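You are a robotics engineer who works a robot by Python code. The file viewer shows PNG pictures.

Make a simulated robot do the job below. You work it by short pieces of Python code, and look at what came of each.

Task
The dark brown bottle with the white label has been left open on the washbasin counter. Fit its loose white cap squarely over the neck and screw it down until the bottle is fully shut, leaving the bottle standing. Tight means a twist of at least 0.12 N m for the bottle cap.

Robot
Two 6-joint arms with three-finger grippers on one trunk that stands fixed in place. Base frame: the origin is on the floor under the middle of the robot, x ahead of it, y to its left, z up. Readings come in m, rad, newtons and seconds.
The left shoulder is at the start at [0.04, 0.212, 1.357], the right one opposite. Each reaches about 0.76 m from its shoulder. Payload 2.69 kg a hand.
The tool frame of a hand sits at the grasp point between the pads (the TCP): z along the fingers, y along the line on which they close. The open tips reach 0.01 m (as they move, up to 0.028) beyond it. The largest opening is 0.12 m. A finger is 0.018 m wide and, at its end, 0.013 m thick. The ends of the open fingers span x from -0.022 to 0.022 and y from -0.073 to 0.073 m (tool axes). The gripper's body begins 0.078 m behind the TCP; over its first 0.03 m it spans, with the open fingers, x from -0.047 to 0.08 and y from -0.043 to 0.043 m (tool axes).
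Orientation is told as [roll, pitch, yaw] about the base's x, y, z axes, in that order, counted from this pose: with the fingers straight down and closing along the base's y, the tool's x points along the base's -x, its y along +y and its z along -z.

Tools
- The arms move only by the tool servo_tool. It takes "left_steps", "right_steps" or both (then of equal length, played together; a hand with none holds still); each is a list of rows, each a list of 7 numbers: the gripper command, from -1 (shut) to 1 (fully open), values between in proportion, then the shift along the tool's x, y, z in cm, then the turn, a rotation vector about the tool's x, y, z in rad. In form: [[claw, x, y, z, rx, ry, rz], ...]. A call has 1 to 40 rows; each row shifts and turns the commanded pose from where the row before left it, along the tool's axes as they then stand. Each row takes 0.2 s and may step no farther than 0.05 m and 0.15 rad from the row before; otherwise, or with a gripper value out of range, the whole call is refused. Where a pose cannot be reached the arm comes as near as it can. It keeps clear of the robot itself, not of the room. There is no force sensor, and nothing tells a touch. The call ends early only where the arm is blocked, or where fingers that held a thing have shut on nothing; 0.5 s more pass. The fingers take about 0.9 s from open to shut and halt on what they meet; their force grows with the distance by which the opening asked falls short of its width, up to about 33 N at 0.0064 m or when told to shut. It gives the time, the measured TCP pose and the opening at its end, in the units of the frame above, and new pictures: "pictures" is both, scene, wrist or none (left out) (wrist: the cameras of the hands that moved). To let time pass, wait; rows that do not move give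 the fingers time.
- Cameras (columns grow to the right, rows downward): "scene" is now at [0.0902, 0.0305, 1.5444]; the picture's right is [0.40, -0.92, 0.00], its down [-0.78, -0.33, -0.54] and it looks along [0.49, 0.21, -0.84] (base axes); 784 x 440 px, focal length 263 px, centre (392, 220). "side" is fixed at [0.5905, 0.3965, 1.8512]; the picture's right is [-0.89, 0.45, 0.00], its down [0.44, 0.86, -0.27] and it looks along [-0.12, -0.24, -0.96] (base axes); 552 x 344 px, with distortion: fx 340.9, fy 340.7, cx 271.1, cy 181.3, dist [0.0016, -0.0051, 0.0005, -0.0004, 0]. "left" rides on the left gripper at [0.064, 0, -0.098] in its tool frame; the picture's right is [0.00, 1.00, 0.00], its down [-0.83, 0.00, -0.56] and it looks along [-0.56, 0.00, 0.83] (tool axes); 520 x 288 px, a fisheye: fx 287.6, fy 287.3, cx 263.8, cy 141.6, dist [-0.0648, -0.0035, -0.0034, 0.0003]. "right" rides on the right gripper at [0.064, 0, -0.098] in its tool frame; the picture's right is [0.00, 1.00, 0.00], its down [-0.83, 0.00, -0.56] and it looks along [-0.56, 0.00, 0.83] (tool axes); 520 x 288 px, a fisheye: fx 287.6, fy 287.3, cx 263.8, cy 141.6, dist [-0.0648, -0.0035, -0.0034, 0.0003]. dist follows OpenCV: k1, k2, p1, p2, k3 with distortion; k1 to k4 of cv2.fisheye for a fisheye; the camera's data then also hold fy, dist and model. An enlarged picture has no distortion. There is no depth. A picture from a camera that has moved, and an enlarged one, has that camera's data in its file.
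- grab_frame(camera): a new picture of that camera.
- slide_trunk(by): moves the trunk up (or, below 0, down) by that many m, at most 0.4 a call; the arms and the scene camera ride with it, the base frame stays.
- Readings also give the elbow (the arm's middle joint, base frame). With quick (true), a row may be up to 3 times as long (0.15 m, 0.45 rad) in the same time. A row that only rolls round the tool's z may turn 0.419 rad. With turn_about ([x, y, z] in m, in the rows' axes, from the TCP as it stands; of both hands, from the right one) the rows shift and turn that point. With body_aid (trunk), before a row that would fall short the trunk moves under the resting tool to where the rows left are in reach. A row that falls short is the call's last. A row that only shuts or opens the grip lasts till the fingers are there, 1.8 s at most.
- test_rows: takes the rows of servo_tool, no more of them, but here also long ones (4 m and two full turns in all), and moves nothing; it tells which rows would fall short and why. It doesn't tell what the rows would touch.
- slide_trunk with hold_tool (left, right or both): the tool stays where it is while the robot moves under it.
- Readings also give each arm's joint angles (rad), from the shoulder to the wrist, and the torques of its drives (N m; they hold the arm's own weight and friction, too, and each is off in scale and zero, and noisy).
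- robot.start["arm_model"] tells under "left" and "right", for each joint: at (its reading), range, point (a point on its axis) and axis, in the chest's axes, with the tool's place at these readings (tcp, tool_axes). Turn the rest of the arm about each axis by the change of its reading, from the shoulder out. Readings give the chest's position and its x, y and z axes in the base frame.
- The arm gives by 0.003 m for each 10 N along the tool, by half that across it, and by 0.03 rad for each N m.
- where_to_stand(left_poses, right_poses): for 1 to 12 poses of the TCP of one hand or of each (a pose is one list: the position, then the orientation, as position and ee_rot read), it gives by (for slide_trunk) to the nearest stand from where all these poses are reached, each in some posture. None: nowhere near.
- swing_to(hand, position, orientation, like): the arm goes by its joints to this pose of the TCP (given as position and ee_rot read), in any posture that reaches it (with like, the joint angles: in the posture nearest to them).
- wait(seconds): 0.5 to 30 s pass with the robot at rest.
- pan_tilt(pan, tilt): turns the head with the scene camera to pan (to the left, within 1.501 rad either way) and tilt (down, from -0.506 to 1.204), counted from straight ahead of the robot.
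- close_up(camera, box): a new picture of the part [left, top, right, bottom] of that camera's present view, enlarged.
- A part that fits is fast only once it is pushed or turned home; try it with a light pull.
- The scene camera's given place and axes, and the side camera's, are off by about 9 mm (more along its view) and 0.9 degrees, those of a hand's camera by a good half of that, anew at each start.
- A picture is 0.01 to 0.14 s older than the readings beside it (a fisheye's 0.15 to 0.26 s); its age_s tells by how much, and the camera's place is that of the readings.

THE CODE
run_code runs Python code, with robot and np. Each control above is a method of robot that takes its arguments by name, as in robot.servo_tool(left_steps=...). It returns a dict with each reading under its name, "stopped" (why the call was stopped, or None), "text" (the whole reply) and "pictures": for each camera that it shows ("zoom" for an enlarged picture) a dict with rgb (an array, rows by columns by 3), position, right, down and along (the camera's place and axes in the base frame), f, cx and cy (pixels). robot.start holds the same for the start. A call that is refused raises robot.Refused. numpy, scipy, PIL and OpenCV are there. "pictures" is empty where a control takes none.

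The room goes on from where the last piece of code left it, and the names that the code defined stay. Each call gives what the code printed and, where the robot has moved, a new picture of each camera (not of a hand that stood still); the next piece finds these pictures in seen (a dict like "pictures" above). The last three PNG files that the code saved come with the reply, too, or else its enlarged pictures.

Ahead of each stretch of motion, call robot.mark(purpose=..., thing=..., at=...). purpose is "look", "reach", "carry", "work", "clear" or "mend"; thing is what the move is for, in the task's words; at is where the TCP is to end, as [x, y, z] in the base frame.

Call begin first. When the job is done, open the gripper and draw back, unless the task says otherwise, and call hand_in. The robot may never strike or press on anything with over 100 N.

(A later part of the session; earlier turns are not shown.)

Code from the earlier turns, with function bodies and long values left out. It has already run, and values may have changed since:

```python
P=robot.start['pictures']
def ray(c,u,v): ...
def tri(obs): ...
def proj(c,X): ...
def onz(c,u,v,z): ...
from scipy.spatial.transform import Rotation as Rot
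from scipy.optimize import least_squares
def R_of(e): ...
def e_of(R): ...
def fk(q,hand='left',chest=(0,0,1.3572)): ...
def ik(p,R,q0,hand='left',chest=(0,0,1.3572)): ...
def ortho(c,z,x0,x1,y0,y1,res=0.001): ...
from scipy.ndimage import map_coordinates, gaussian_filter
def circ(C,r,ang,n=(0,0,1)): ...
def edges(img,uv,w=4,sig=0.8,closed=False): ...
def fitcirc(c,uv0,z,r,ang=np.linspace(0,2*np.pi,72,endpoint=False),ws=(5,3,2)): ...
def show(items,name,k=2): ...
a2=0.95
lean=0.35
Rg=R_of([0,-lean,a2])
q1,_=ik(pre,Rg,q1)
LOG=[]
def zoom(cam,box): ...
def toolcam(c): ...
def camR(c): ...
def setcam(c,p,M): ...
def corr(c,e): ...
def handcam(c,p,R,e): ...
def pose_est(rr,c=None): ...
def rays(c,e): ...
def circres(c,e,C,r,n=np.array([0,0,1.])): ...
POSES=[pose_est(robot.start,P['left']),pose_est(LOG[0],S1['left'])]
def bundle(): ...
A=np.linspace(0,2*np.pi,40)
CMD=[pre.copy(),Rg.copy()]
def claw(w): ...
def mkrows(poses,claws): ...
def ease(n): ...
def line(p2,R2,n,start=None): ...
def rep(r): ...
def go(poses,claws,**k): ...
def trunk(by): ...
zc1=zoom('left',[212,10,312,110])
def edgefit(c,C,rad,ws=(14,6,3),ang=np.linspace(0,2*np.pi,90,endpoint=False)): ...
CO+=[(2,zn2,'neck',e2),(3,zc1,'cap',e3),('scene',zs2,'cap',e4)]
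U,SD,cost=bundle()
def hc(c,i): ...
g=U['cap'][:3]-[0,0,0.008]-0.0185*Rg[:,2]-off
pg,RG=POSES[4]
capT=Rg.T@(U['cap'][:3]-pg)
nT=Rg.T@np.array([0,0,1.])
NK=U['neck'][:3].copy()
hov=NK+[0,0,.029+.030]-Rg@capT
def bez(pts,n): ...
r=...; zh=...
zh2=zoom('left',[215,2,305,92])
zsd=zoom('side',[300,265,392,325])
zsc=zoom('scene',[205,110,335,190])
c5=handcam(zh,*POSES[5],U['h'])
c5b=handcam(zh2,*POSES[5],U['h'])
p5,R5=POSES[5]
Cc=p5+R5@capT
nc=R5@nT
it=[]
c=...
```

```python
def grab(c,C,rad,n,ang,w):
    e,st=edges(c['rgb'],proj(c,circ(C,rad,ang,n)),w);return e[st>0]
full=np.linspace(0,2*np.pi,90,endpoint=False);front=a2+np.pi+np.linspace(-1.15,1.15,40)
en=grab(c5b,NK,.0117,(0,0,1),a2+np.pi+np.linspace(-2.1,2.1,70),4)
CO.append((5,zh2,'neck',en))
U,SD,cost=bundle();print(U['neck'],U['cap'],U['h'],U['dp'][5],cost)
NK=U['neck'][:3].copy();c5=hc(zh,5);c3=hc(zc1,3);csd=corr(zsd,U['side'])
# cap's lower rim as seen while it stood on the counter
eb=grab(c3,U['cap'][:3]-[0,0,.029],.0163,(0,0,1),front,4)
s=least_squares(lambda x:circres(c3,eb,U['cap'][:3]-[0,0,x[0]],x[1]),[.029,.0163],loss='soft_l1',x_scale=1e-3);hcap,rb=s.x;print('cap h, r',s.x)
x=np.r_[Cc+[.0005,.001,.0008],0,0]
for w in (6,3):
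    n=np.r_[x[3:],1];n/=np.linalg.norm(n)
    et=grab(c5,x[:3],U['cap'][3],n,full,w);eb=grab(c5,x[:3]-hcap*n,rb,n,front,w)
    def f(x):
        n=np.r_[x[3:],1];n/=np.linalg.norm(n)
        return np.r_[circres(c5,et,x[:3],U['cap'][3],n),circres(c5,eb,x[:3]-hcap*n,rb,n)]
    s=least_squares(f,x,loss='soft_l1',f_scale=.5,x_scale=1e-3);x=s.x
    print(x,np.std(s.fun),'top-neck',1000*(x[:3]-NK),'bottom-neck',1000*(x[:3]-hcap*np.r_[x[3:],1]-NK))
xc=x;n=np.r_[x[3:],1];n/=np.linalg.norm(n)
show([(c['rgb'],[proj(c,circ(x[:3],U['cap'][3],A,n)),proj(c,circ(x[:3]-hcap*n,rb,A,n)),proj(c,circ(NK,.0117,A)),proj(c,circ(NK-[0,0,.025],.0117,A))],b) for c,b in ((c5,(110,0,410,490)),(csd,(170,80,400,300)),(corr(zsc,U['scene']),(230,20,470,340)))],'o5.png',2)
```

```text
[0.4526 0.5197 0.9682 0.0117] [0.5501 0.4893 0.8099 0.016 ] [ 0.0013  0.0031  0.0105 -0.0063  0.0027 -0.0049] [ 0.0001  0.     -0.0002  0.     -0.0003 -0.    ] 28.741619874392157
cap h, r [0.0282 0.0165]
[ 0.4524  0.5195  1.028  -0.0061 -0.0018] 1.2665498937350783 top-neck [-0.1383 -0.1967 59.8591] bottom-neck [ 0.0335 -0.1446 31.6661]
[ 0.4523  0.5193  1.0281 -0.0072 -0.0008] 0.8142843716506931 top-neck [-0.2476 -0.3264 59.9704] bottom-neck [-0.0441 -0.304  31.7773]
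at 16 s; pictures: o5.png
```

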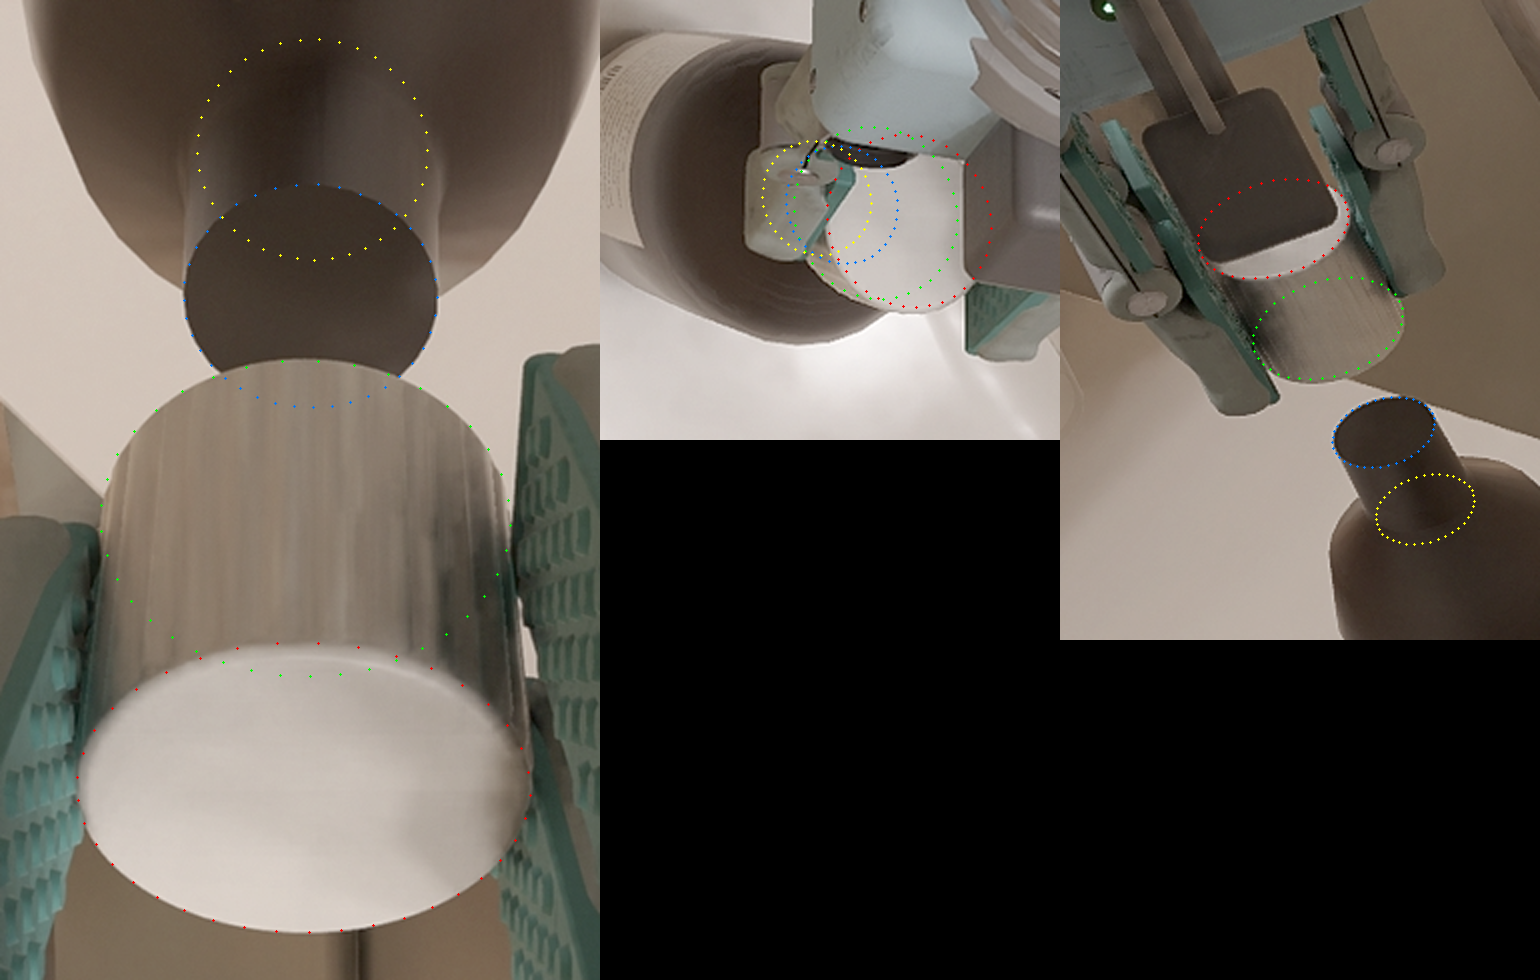

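```python
p5=POSES[5][0]+U['dp'][5][:3];R5=Rot.from_rotvec(U['dp'][5][3:]).as_matrix()@POSES[5][1]
capT=R5.T@(xc[:3]-p5);nT=R5.T@n;print(capT,nT,p5-CMD[0])
for i in range(3):
    rr=robot.grab_frame(camera='side');print(rr.get('left_joint torques'),rr.get('left_position'),rr.get('t'))
def jac(q):
    p,R,_=fk(q);J=np.zeros((6,7))
    for i in range(7):
        d=np.array(q,float);d[i]+=1e-5;p2,R2,_=fk(d);J[:,i]=np.r_[p2-p,Rot.from_matrix(R2@R.T).as_rotvec()]/1e-5
    return J
hov=CMD[0].copy()
r=go(line(hov-[0,0,.039],Rg,7),-1)
print(jac(r['left_joint angles'])[2])
zh3=zoom('left',[180,5,340,165]);zsc3=zoom('scene',[205,110,335,190])
```

```text
[-0.0038 -0.      0.0086] [-0.3389  0.0059 -0.9408] [-0.0004 -0.0005  0.0003]
None None None
None None None
None None None
t 18.0 stopped None pos [0.4489, 0.5141, 0.9963] rot [0.0, -0.35, 0.948] w 0.0321 chest [0.0, 0.0006, 1.2758]
  err mm [ 0.0425 -0.4745  0.6774] rot [ 0.    -0.    -0.002]
  q [0.602, 0.731, 0.0, 1.401, 0.405, -1.792, 0.735] tau [12.71, 9.39, 0.2, 5.75, -0.34, 0.41, 0.03]
[ 0.4092  0.2493  0.      0.2359 -0.0494  0.0562  0.    ]
at 18 s; pictures: scene, left, side, 047_zoom.png, 048_zoom.png
```

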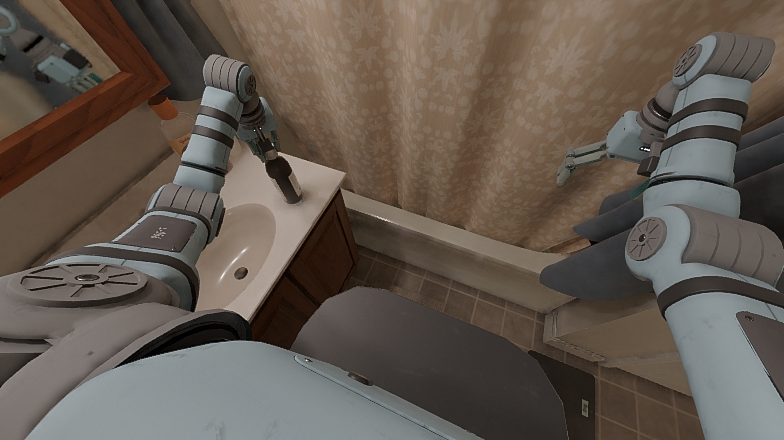

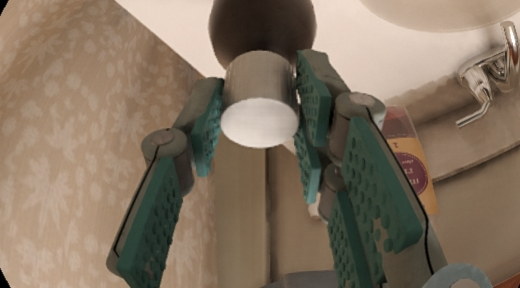

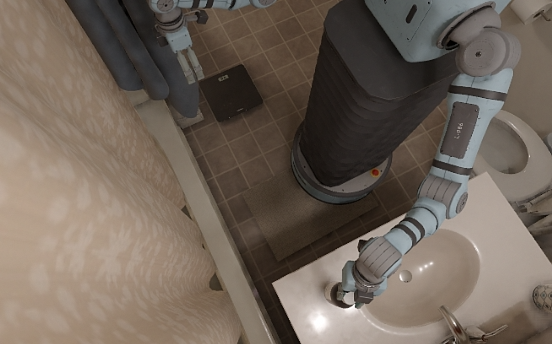

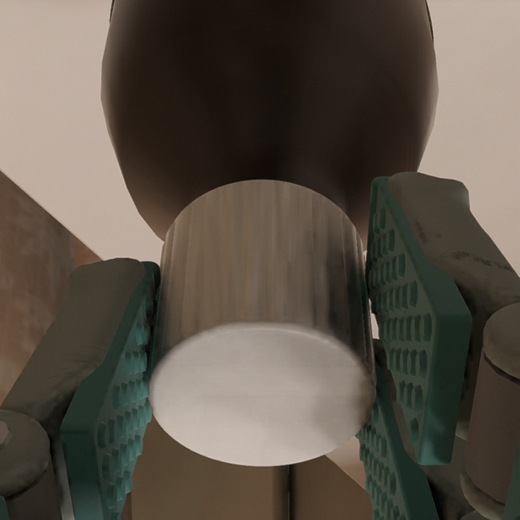

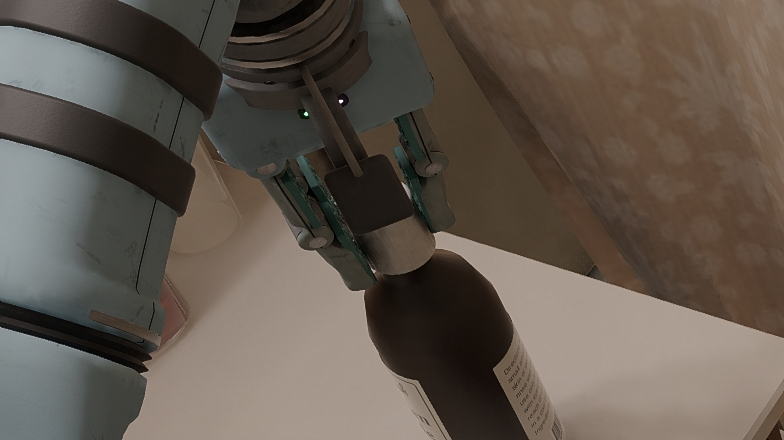

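```python
tau0=(np.array(LOG[-1]['left_joint torques'])+LOG[-2]['left_joint torques'])/2
SIG=np.array([.4,.4,1e3,.3,.06,.08,1e3])
def fz(r,t0):
    j=jac(r['left_joint angles'])[2]/SIG;return -(j@((np.array(r['left_joint torques'])-t0)/SIG))/(j@j)
for i in range(5):
    r=go([(CMD[0]-[0,0,.0035],Rg)],-1);F=fz(r,tau0)
    print('overlap cmd',hov[2]-CMD[0][2]-.0318,'F',F)
    if F>3 or r['stopped']:break
zh4=zoom('left',[180,5,340,165]);zsc4=zoom('scene',[220,125,340,215])
```

```text
t 18.6 stopped None pos [0.4485, 0.5146, 0.9913] rot [0.002, -0.349, 0.95] w 0.0321 chest [-0.0002, 0.0004, 1.2758]
  err mm [-0.3575  0.0255 -0.8226] rot [0.0003 0.0021 0.0007]
  q [0.599, 0.726, 0.0, 1.395, 0.4, -1.784, 0.733] tau [12.42, 9.76, 0.2, 6.16, -0.35, 0.63, 0.09]
overlap cmd 0.01069999999999998 F -1.4348321522458363
t 19.0 stopped None pos [0.4483, 0.5142, 0.9909] rot [0.001, -0.356, 0.951] w 0.0321 chest [-0.0006, -0.0006, 1.2771]
  err mm [-0.5575 -0.3745  2.2774] rot [ 0.0054 -0.0027  0.0013]
  q [0.592, 0.726, 0.0, 1.398, 0.4, -1.777, 0.735] tau [9.87, 8.13, 0.11, 3.64, 0.05, 0.25, 0.04]
overlap cmd 0.014199999999999928 F 6.122184837296563
at 19 s; pictures: scene, left, side, 052_zoom.png, 053_zoom.png
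```

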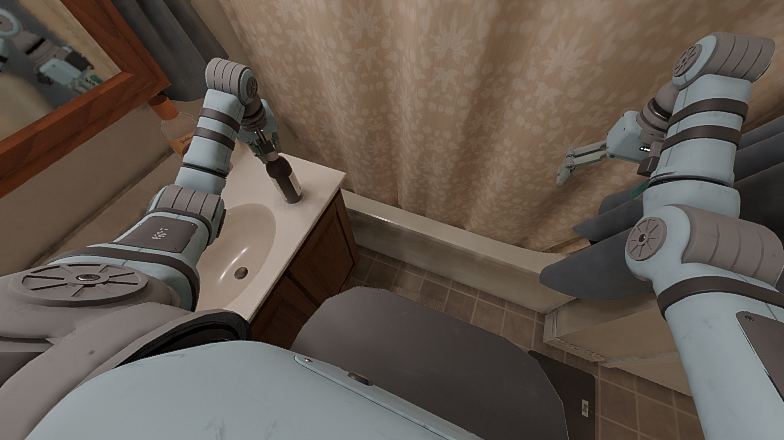

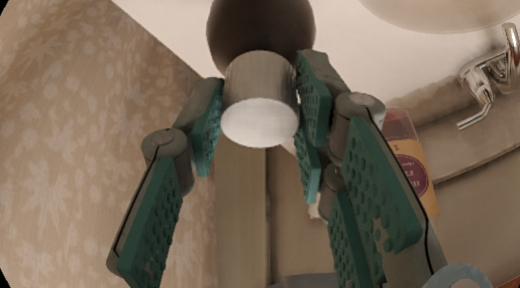

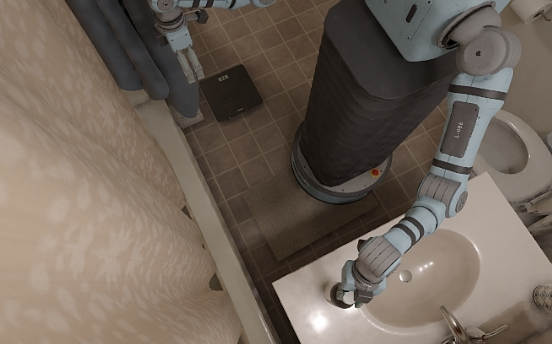

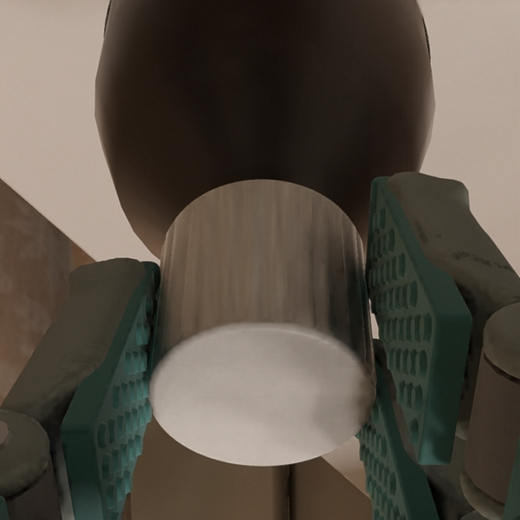

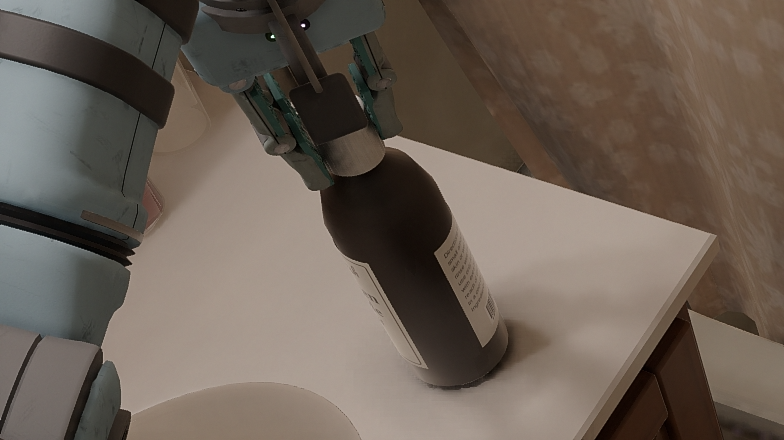

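```python
def turnposes(ctr,ang,dz,n):
    p,R=CMD;out=[]
    for s in ease(n):
        Q=Rot.from_rotvec([0,0,ang*s]).as_matrix();out.append((ctr+Q@(p-ctr)+[0,0,dz*s],Q@R))
    return out
ctr=CMD[0]+CMD[1]@(capT-0.015*nT);print(ctr)
ps=turnposes(ctr,-1.3,-0.0012,16)
t=robot.test_rows(left_steps=mkrows(ps,-1));print(t['text'])
```

```text
[0.4528 0.5199 0.9668]
every row is in reach
at 19 s; pictures: scene, side
```

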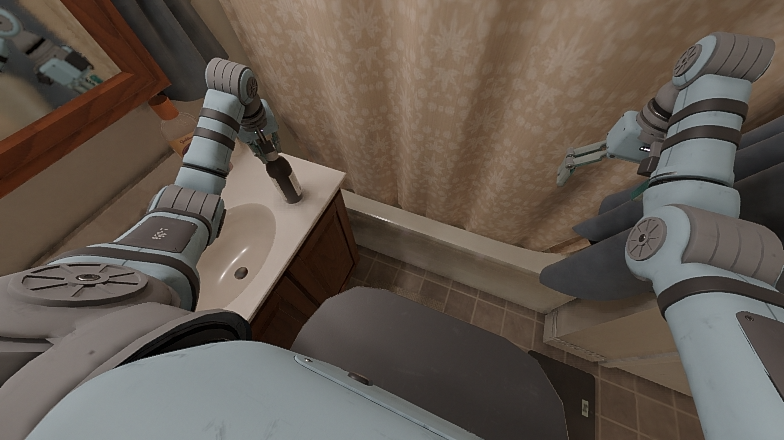

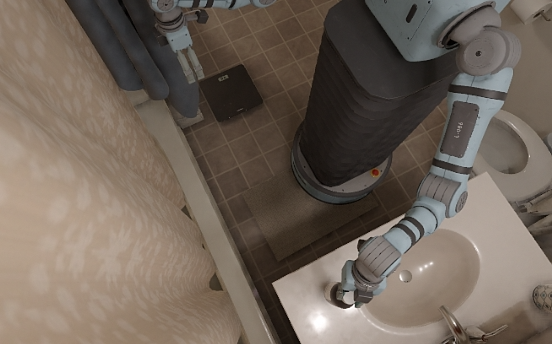

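```python
robot.mark(purpose='work',thing='white cap',at=ps[-1][0].tolist())
r=go(ps,-1)
zh5=zoom('left',[180,5,340,165]);zsc5=zoom('scene',[220,125,340,215]);zsd5=zoom('side',[300,265,392,325])
```

```text
t 22.5 stopped None pos [0.446, 0.5217, 0.9909] rot [0.001, -0.353, -0.344] w 0.0321 chest [-0.0009, -0.0009, 1.2766]
  err mm [-0.6316 -0.5499  3.4774] rot [-0.0001 -0.0031  0.0063]
  q [0.6, 0.922, 0.0, 1.122, 0.986, -1.593, -0.675] tau [7.11, 7.6, 0.08, 2.75, 0.34, -0.46, 0.03]
at 22 s; pictures: scene, left, side, 058_zoom.png, 059_zoom.png, 060_zoom.png
```

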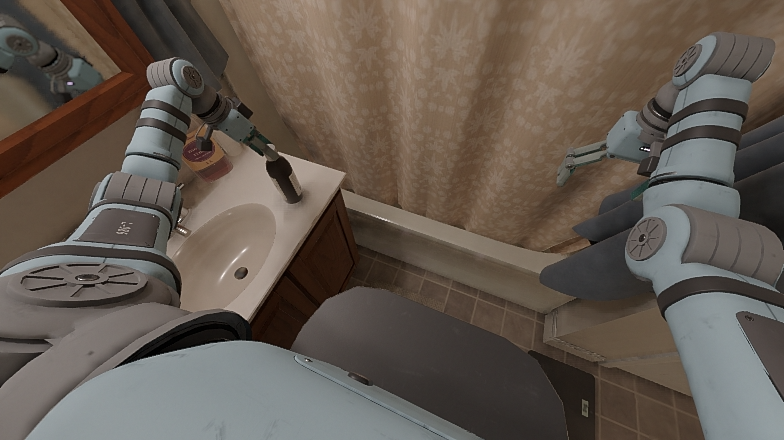

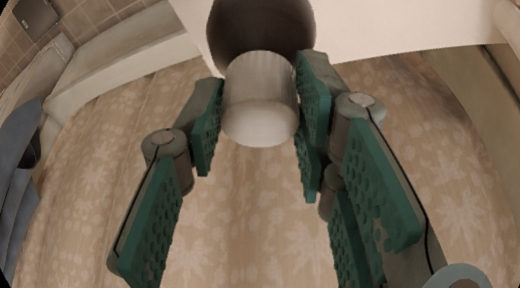

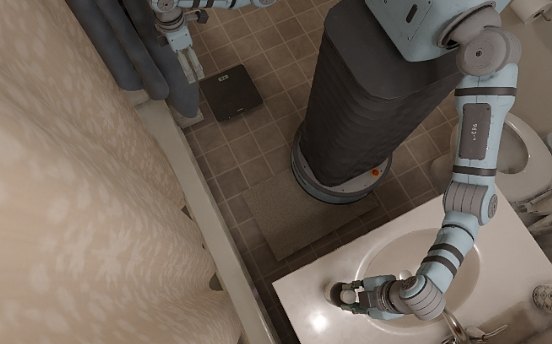

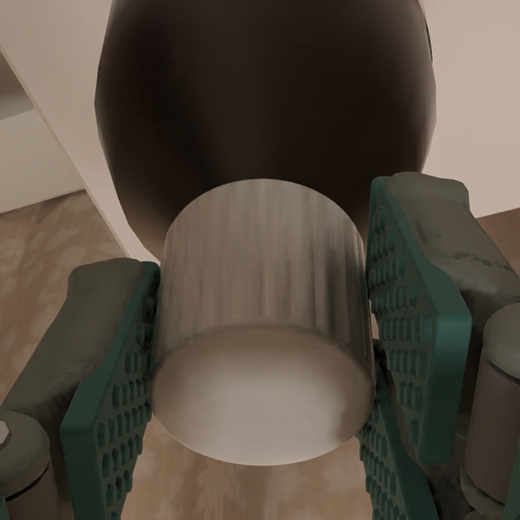

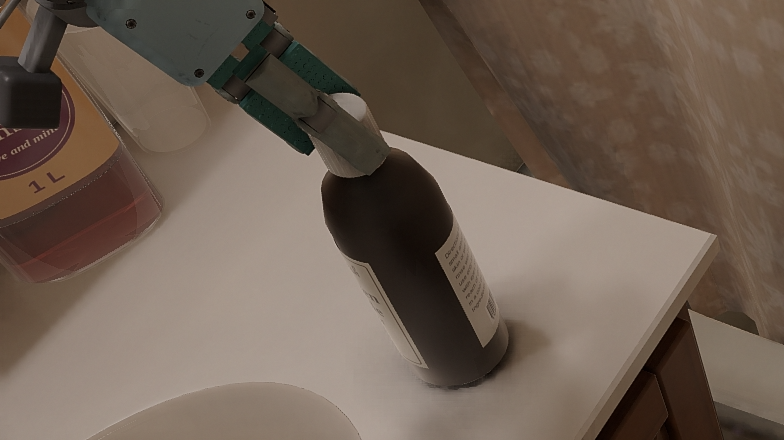

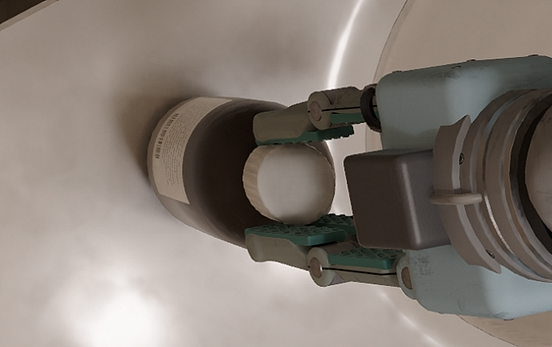

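```python
G=np.array([0.4529,0.5200,0.989])
p0=CMD[0]+[0,0,.003];Ra=CMD[1].copy()
ps=[(p0,Ra),(p0,Ra)];cl=[-1,claw(.058)]
Rb=R_of([0,0,-0.05]);ps+=line(G,Rb,4,start=(p0,Ra));cl+=[claw(.058)]*4
for s in np.cumsum([.25,.38,.4,.4,.4,.4,.4,.38,.27,.12]): ps.append((G,R_of([0,0,-0.05+s])));cl.append(claw(.058))
rows=np.round(mkrows(ps,cl),6);print(np.linalg.norm(rows[:,4:],axis=1))
_mk=mkrows
def mkrows(poses,claws): return (np.round(_mk(poses,claws),7)+0.0).tolist()
t=robot.test_rows(left_steps=mkrows(ps,cl));print(t['text'])
if 'every row is in reach' in t['text']:
    robot.mark(purpose='reach',thing='white cap',at=G.tolist())
    r=go(ps,cl)
    zh6=zoom('left',[180,30,340,190]);zsc6=zoom('scene',[220,125,340,215]);POSES.append(pose_est(r,zh6))
```

```text
[0.    0.    0.087 0.143 0.143 0.087 0.25  0.38  0.4   0.4   0.4   0.4
 0.4   0.38  0.27  0.12 ]
every row is in reach
t 26.4 stopped None pos [0.4543, 0.5186, 0.9878] rot [0.004, 0.004, -2.93] w 0.0583 chest [0.0004, 0.0016, 1.2775]
  err mm [ 1.4 -1.4 -1.2] rot [-0.0031 -0.0047  0.0032]
  q [1.012, 0.674, 0.0, 0.7, 0.351, -1.801, 2.841] tau [14.79, 7.11, 0.26, 6.57, 0.1, 0.04, 0.0]
at 26 s; pictures: scene, left, side, 064_zoom.png, 065_zoom.png
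```

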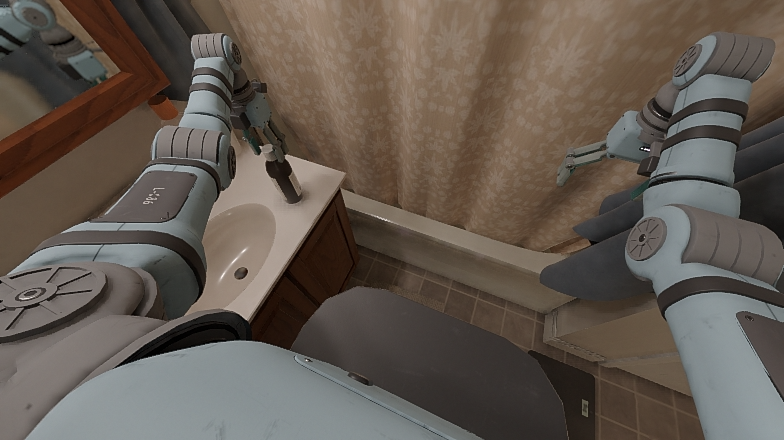

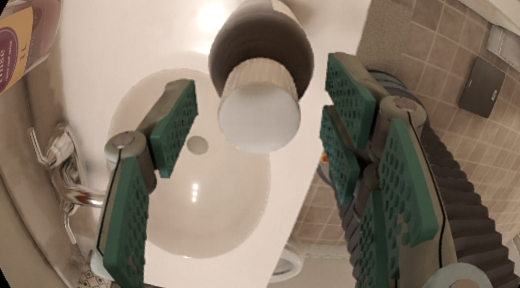

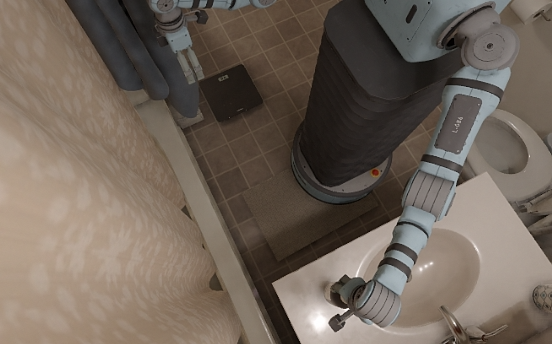

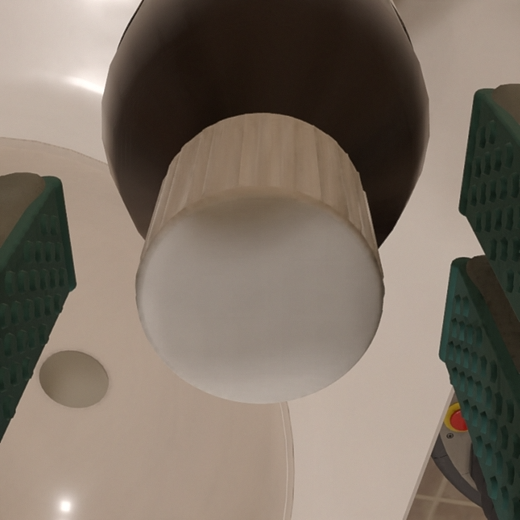

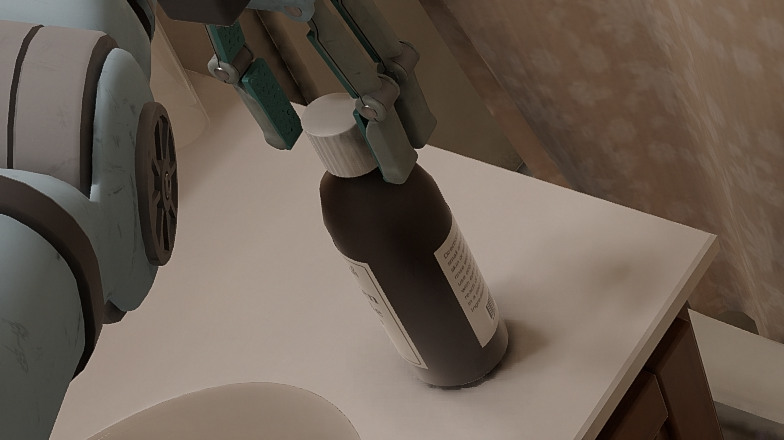

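```python
def capintool(z,x0=(0,0,.005),name='o6.png'):
    c=handcam(z,np.zeros(3),np.eye(3),U['h']);x=np.r_[x0,0,0.]
    for w in (12,5,3):
        n=np.r_[x[3:],1];n/=np.linalg.norm(n)
        et=grab(c,x[:3],U['cap'][3],n,np.linspace(1.3,2*np.pi-1.3,70),w);eb=grab(c,x[:3]+hcap*n,rb,n,np.linspace(-1,1,40),w)
        def f(x):
            n=np.r_[x[3:],1];n/=np.linalg.norm(n)
            return np.r_[circres(c,et,x[:3],U['cap'][3],n),circres(c,eb,x[:3]+hcap*n,rb,n)]
        s=least_squares(f,x,loss='soft_l1',f_scale=.5,x_scale=1e-3);x=s.x
    show([(c['rgb'],[et,eb,proj(c,circ(x[:3],U['cap'][3],A,n))],(110,80,420,430))],name,2)
    print('cap in tool mm',x[:3]*1000,'tilt',x[3:],np.std(s.fun));return x
x=capintool(zh6);print(POSES[6][0]+POSES[6][1]@x[:3],CMD[1]@x[:3])
cs6=corr(zsc6,U['scene'])
print(fitcirc(cs6,(331,114),0.9835,.016,ang=np.linspace(0.3,5,60))[0])
```

```text
cap in tool mm [ 1.7017 -0.2019  4.0767] tilt [-0.046   0.0009] 0.31038532352880677
[0.4553 0.5192 0.9837] [ 0.0016  0.0005 -0.0041]
[0.4528 0.5193 0.0163]
at 26 s; pictures: o6.png
```

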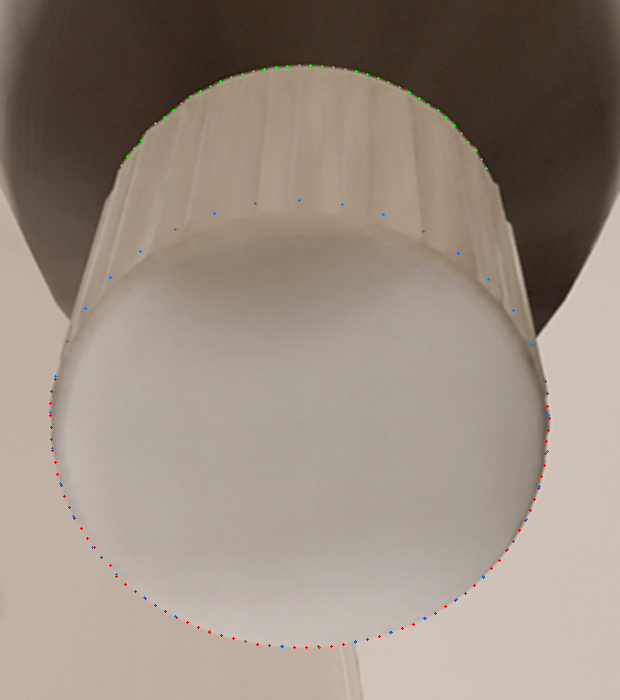

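```python
def unwrap(z):
    c=corr(z,U['scene']);an=np.arctan2(c['position'][1]-NK[1],c['position'][0]-NK[0])+np.radians(np.arange(-70,70,.5))
    out=[]
    for h in np.arange(.81,.865,.002):
        uv=proj(c,circ([NK[0],NK[1],h],.0325,an));out.append(map_coordinates(z['rgb'].mean(2),[uv[:,1],uv[:,0]],order=1))
    return np.array(out).mean(0)
ref=unwrap(zsc6)
def botturn(z):
    u=unwrap(z);sh=np.arange(-140,141)
    sc=[np.mean((ref[max(0,-s):len(u)-max(0,s)]-u[max(0,s):len(u)-max(0,-s)])**2) for s in sh];return sh[np.argmin(sc)]*.5
print(botturn(zsc4),botturn(zsc5))
robot.mark(purpose='work',thing='white cap',at=(G-[0,0,.004]).tolist())
R=CMD[1].copy();yaw=3.35
ps=[(G,R),(G-[0,0,.004],R)]
for s in np.cumsum([.15,.25,.3,.3,.3,.3,.3,.3,.2]): ps.append((G-[0,0,.004+s*.0005],R_of([0,0,yaw-s])))
yaw-=s
r=go(ps,-1);zs=zoom('scene',[220,125,340,215]);print('bottle turn',botturn(zs))
```

```text
0.0 0.5
t 29.4 stopped None pos [0.4527, 0.5183, 0.9861] rot [0.003, 0.0, 0.955] w 0.032 chest [-0.0013, -0.0022, 1.2765]
  err mm [-0.2 -1.7  2.3] rot [0.0017 0.0024 0.005 ]
  q [1.026, 0.667, 0.0, 0.67, 0.333, -1.787, 0.435] tau [10.91, 4.65, 0.08, 3.38, 0.08, -0.22, 0.06]
bottle turn 0.0
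at 29 s; pictures: scene, left, side, 068_zoom.png
```

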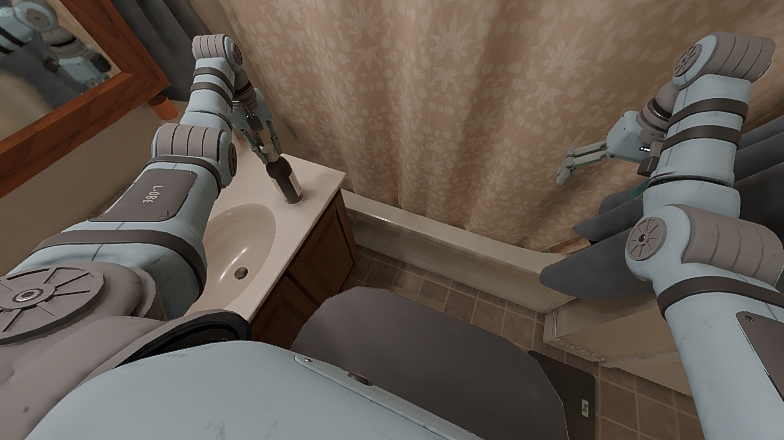

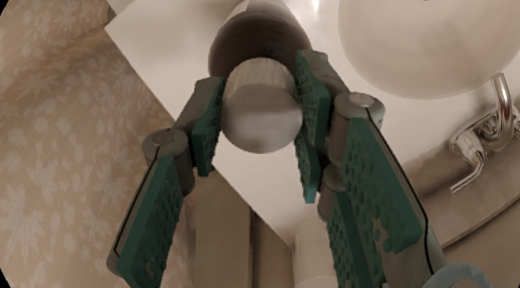

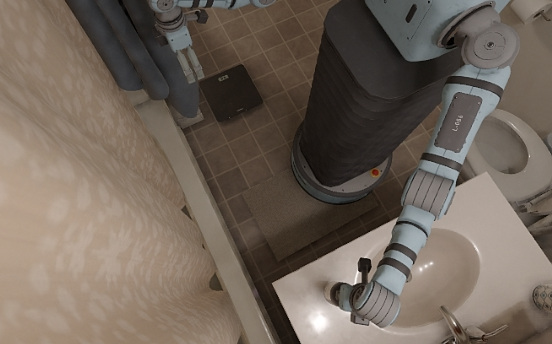

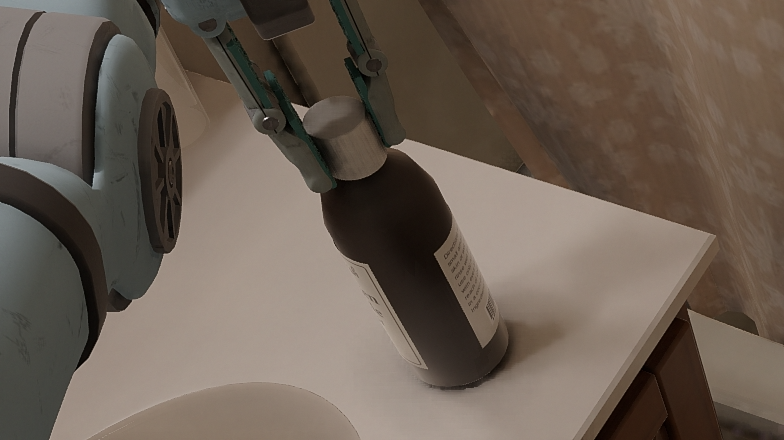

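```python
tau1=np.array(LOG[-2]['left_joint torques'])
def screw(steps,extra=0.,pitch=.0007):
    global yaw
    p=CMD[0].copy();ps=[]
    for s in np.cumsum(steps): ps.append((p-[0,0,extra+s*pitch],R_of([0,0,yaw-s])))
    yaw-=s
    r=go(ps,-1);z=zoom('scene',[220,125,340,215]);b=botturn(z)
    print('  total deg',np.degrees(1.3+3.35-yaw),'F',fz(r,tau1),'bottle turn',b);return r,z,b
for i,st in enumerate([[.2,.3,.3,.25],[.2,.2,.15],[.2,.2,.15],[.2,.2,.15],[.2,.2,.15]]):
    r,zs,b=screw(st,extra=.002 if i==0 else 0)
    if abs(b)>3 or r['left_joint torques'][6]<-0.12 or r['stopped'] or fz(r,tau1)>30:break
```

```text
Traceback (most recent call last):
  File "code26", line 11, in <module>
    r,zs,b=screw(st,extra=.002 if i==0 else 0)
           ~~~~~^^^^^^^^^^^^^^^^^^^^^^^^^^^^^^
  File "code26", line 8, in screw
    r=go(ps,-1);z=zoom('scene',[220,125,340,215]);b=botturn(z)
  File "code11", line 18, in go
    r=robot.servo_tool(left_steps=mkrows(poses,claws),**k);CMD[:]=[poses[-1][0].copy(),poses[-1][1].copy()];rep(r);return r
Refused: row 1 steps farther than a row can; nothing moved
at 29 s; pictures: scene, side
```

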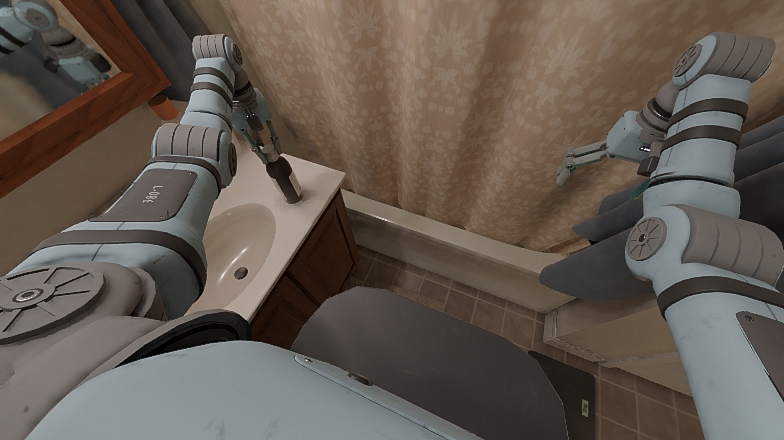

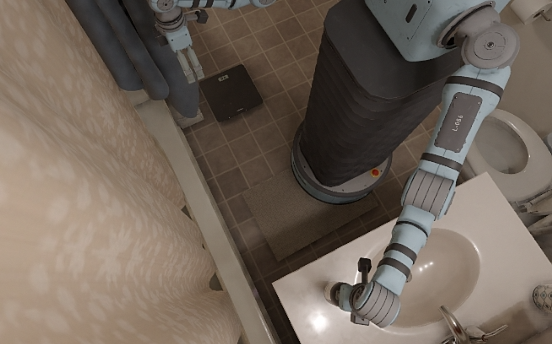

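```python
yaw=e_of(CMD[1])[2];print(yaw)
for i,st in enumerate([[.14,.25,.25,.25,.16],[.2,.2,.15],[.2,.2,.15],[.2,.2,.15],[.2,.2,.15]]):
    r,zs,b=screw(st,extra=.002 if i==0 else 0)
    if abs(b)>3 or r['left_joint torques'][6]<-0.12 or r['stopped'] or fz(r,tau1)>30:break
```

```text
0.9499999999999997
t 30.7 stopped None pos [0.4511, 0.5172, 0.9872] rot [0.002, 0.0, -0.089] w 0.032 chest [-0.0008, -0.0012, 1.2766]
  err mm [-1.8   -2.8    6.135] rot [ 0.002  -0.0002  0.011 ]
  q [1.009, 0.67, 0.0, 0.695, 0.344, -1.792, -0.6] tau [8.72, 3.97, 0.31, 3.17, -0.06, 0.44, -0.25]
  total deg 272.1549526871411 F 15.199976838818591 bottle turn -6.0
at 31 s; pictures: scene, left, side, 073_zoom.png
```

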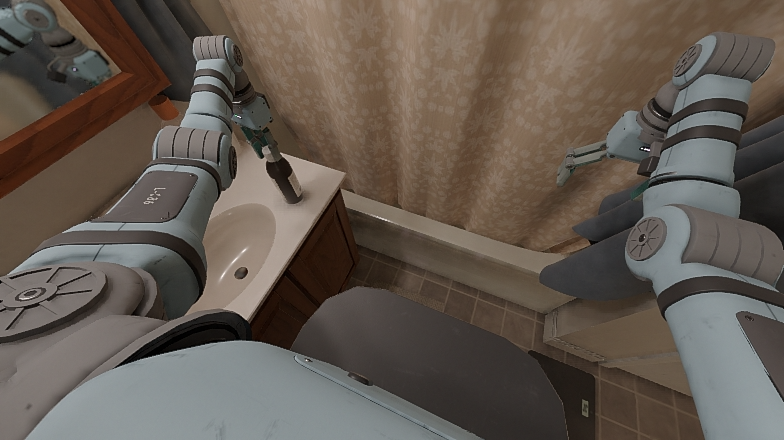

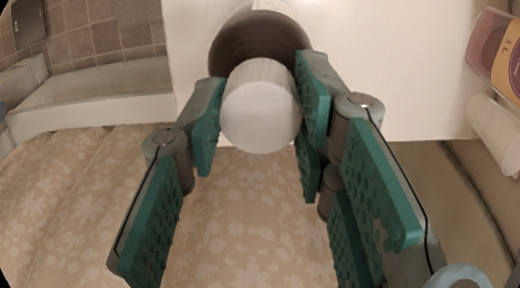

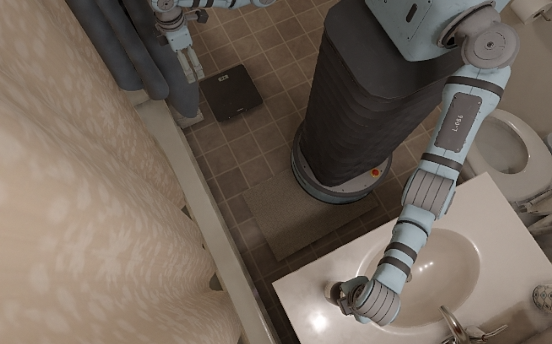

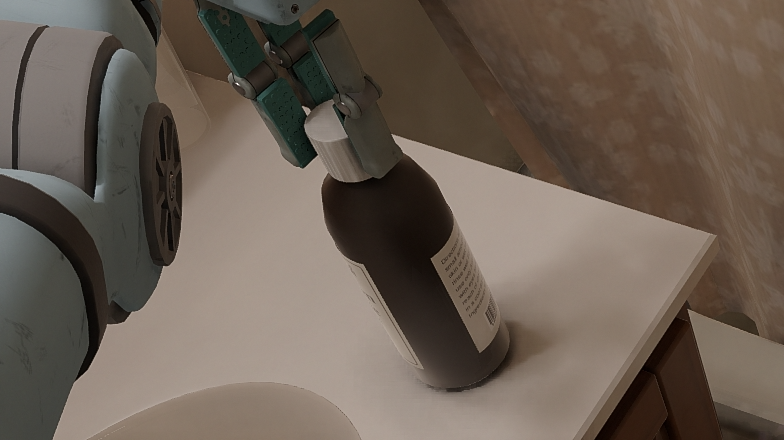

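```python
za=zoom('left',[180,0,340,160])
r,zs,b=screw([.06,.06,.04],extra=.001,pitch=0)
zb=zoom('left',[180,0,340,160])
show([(za['rgb'],[],None),(zb['rgb'],[],None)],'o7.png',2)
```

```text
t 31.6 stopped None pos [0.4506, 0.5174, 0.9871] rot [0.001, -0.004, -0.254] w 0.032 chest [-0.0008, -0.0014, 1.2766]
  err mm [-2.3   -2.6    7.035] rot [-0.     -0.0041  0.006 ]
  q [1.005, 0.672, 0.0, 0.698, 0.349, -1.794, -0.764] tau [8.43, 5.07, 0.27, 2.55, -0.04, 0.23, -0.27]
  total deg 281.3222774092343 F 15.906134655283102 bottle turn -11.5
at 32 s; pictures: scene, left, side
```

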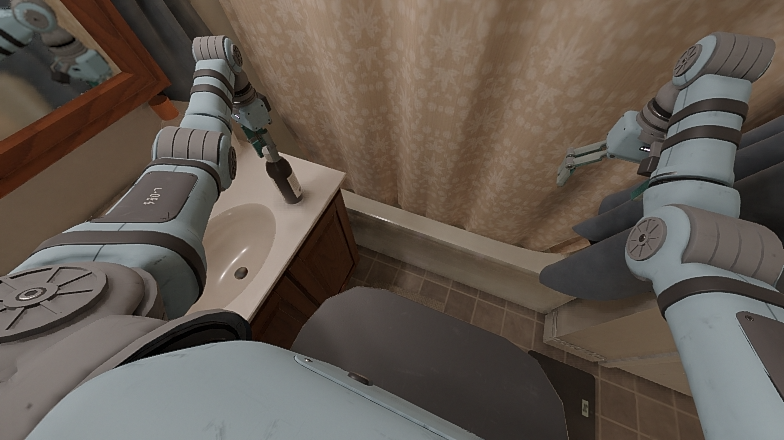

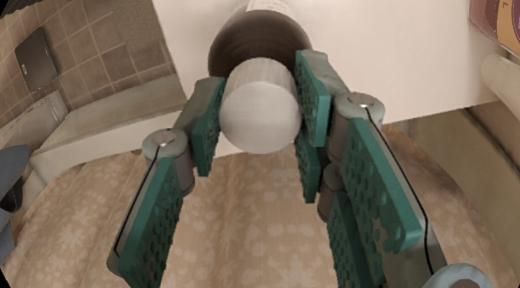

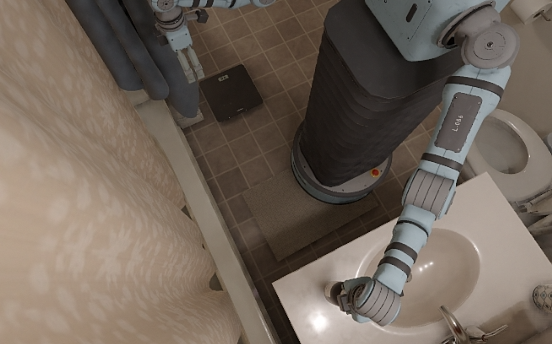

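View /workdir/runs/start0/o7.png

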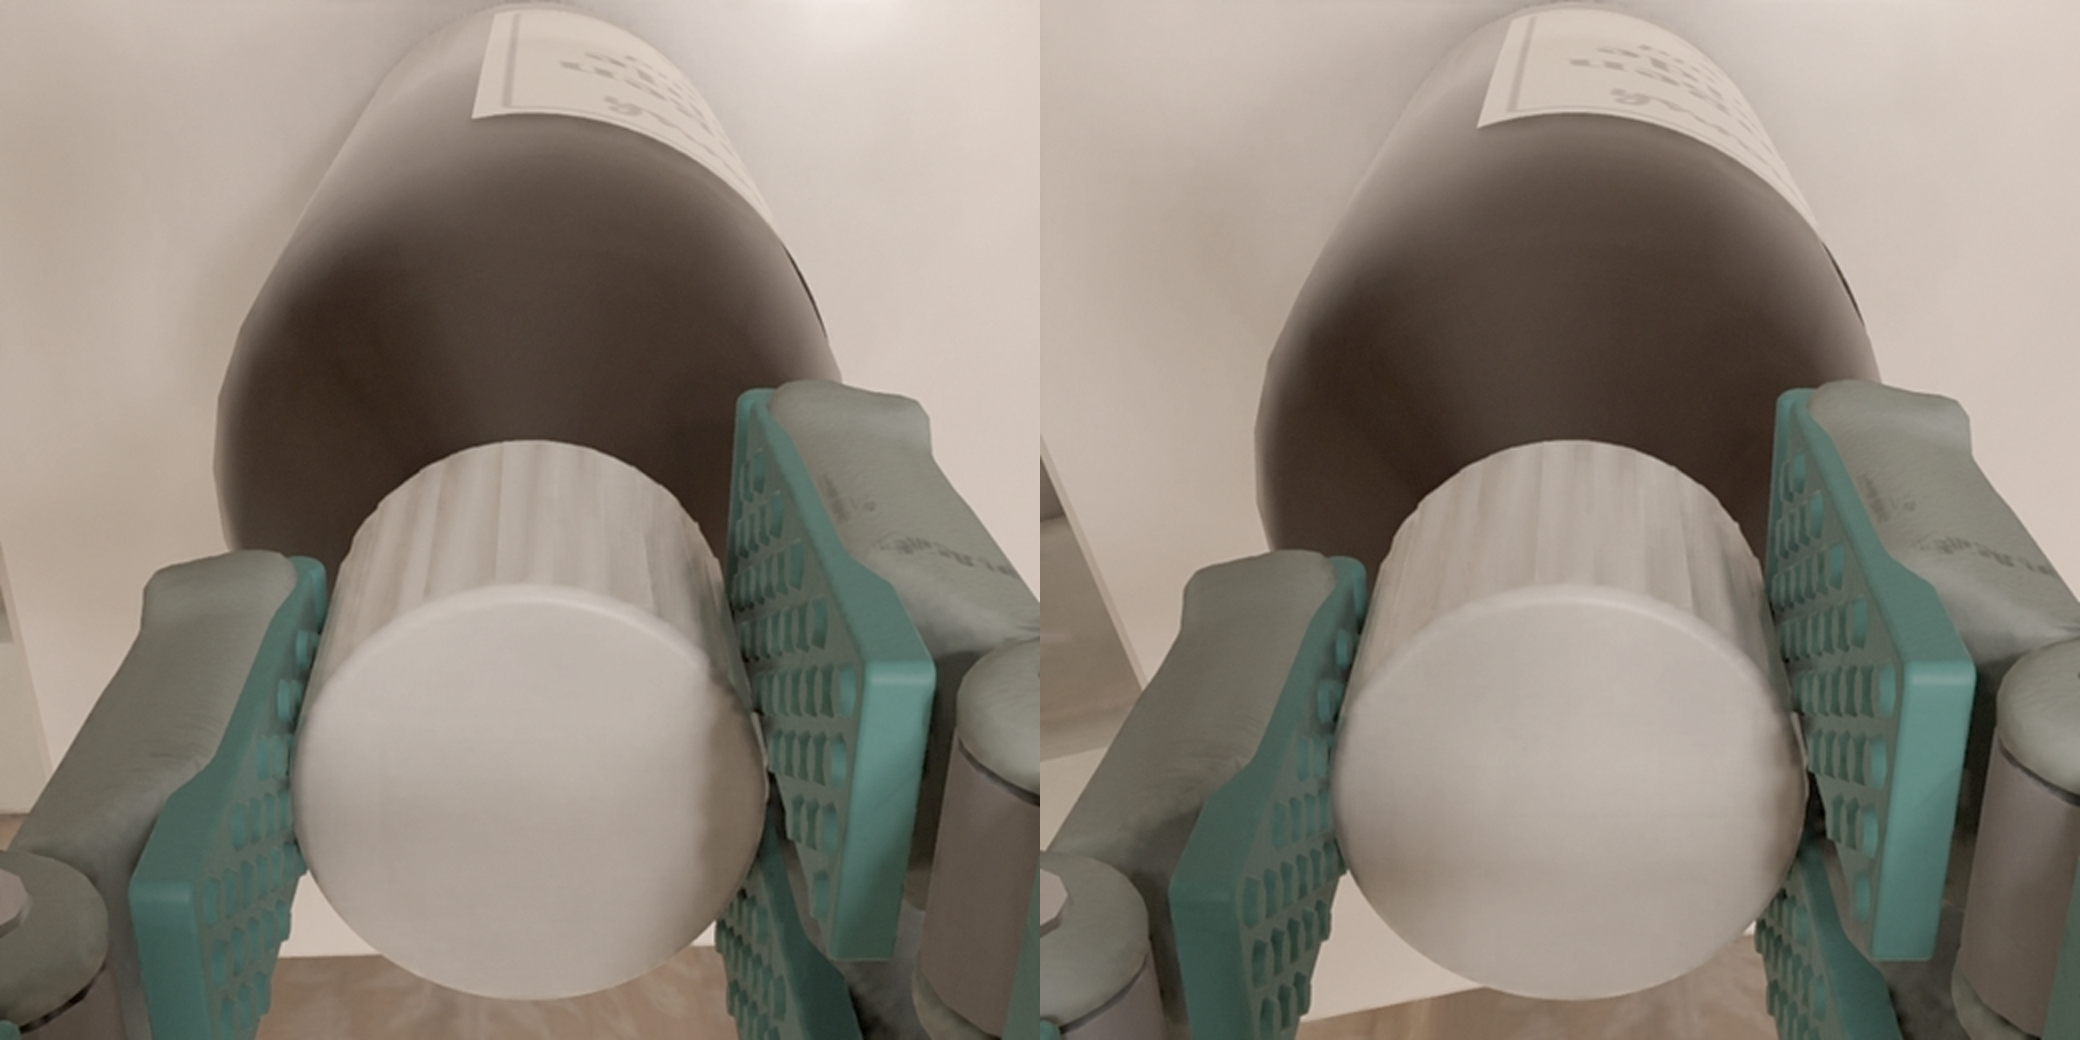

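```python
def labelang(z,uv,rad=.033):
    c=handcam(z,np.zeros(3),np.eye(3),U['h']);p,d=ray(c,*uv)
    a=d[:2]@d[:2];b_=p[:2]@d[:2];t=(-b_-np.sqrt(b_*b_-a*(p[:2]@p[:2]-rad**2)))/a;X=p+t*d;return np.degrees(np.arctan2(X[1],X[0])),X
print(labelang(za,(473/2,118/2)),labelang(zb,(438/2,127/2)))
print([l['left_joint torques'][6] for l in LOG])
show([(z['rgb'],[],(280,80,540,410)) for z in (zsc6,zs)],'o8.png',3)
```

```text
(np.float64(-10.11248941692869), array([ 0.0325, -0.0058,  0.084 ])) (np.float64(-16.236553699283625), array([ 0.0317, -0.0092,  0.0839]))
[-0.01, 0.07, 0.03, 0.03, -0.01, -0.01, 0.03, 0.09, 0.04, 0.03, 0.0, 0.06, -0.25, -0.27]
at 32 s; pictures: o8.png
```

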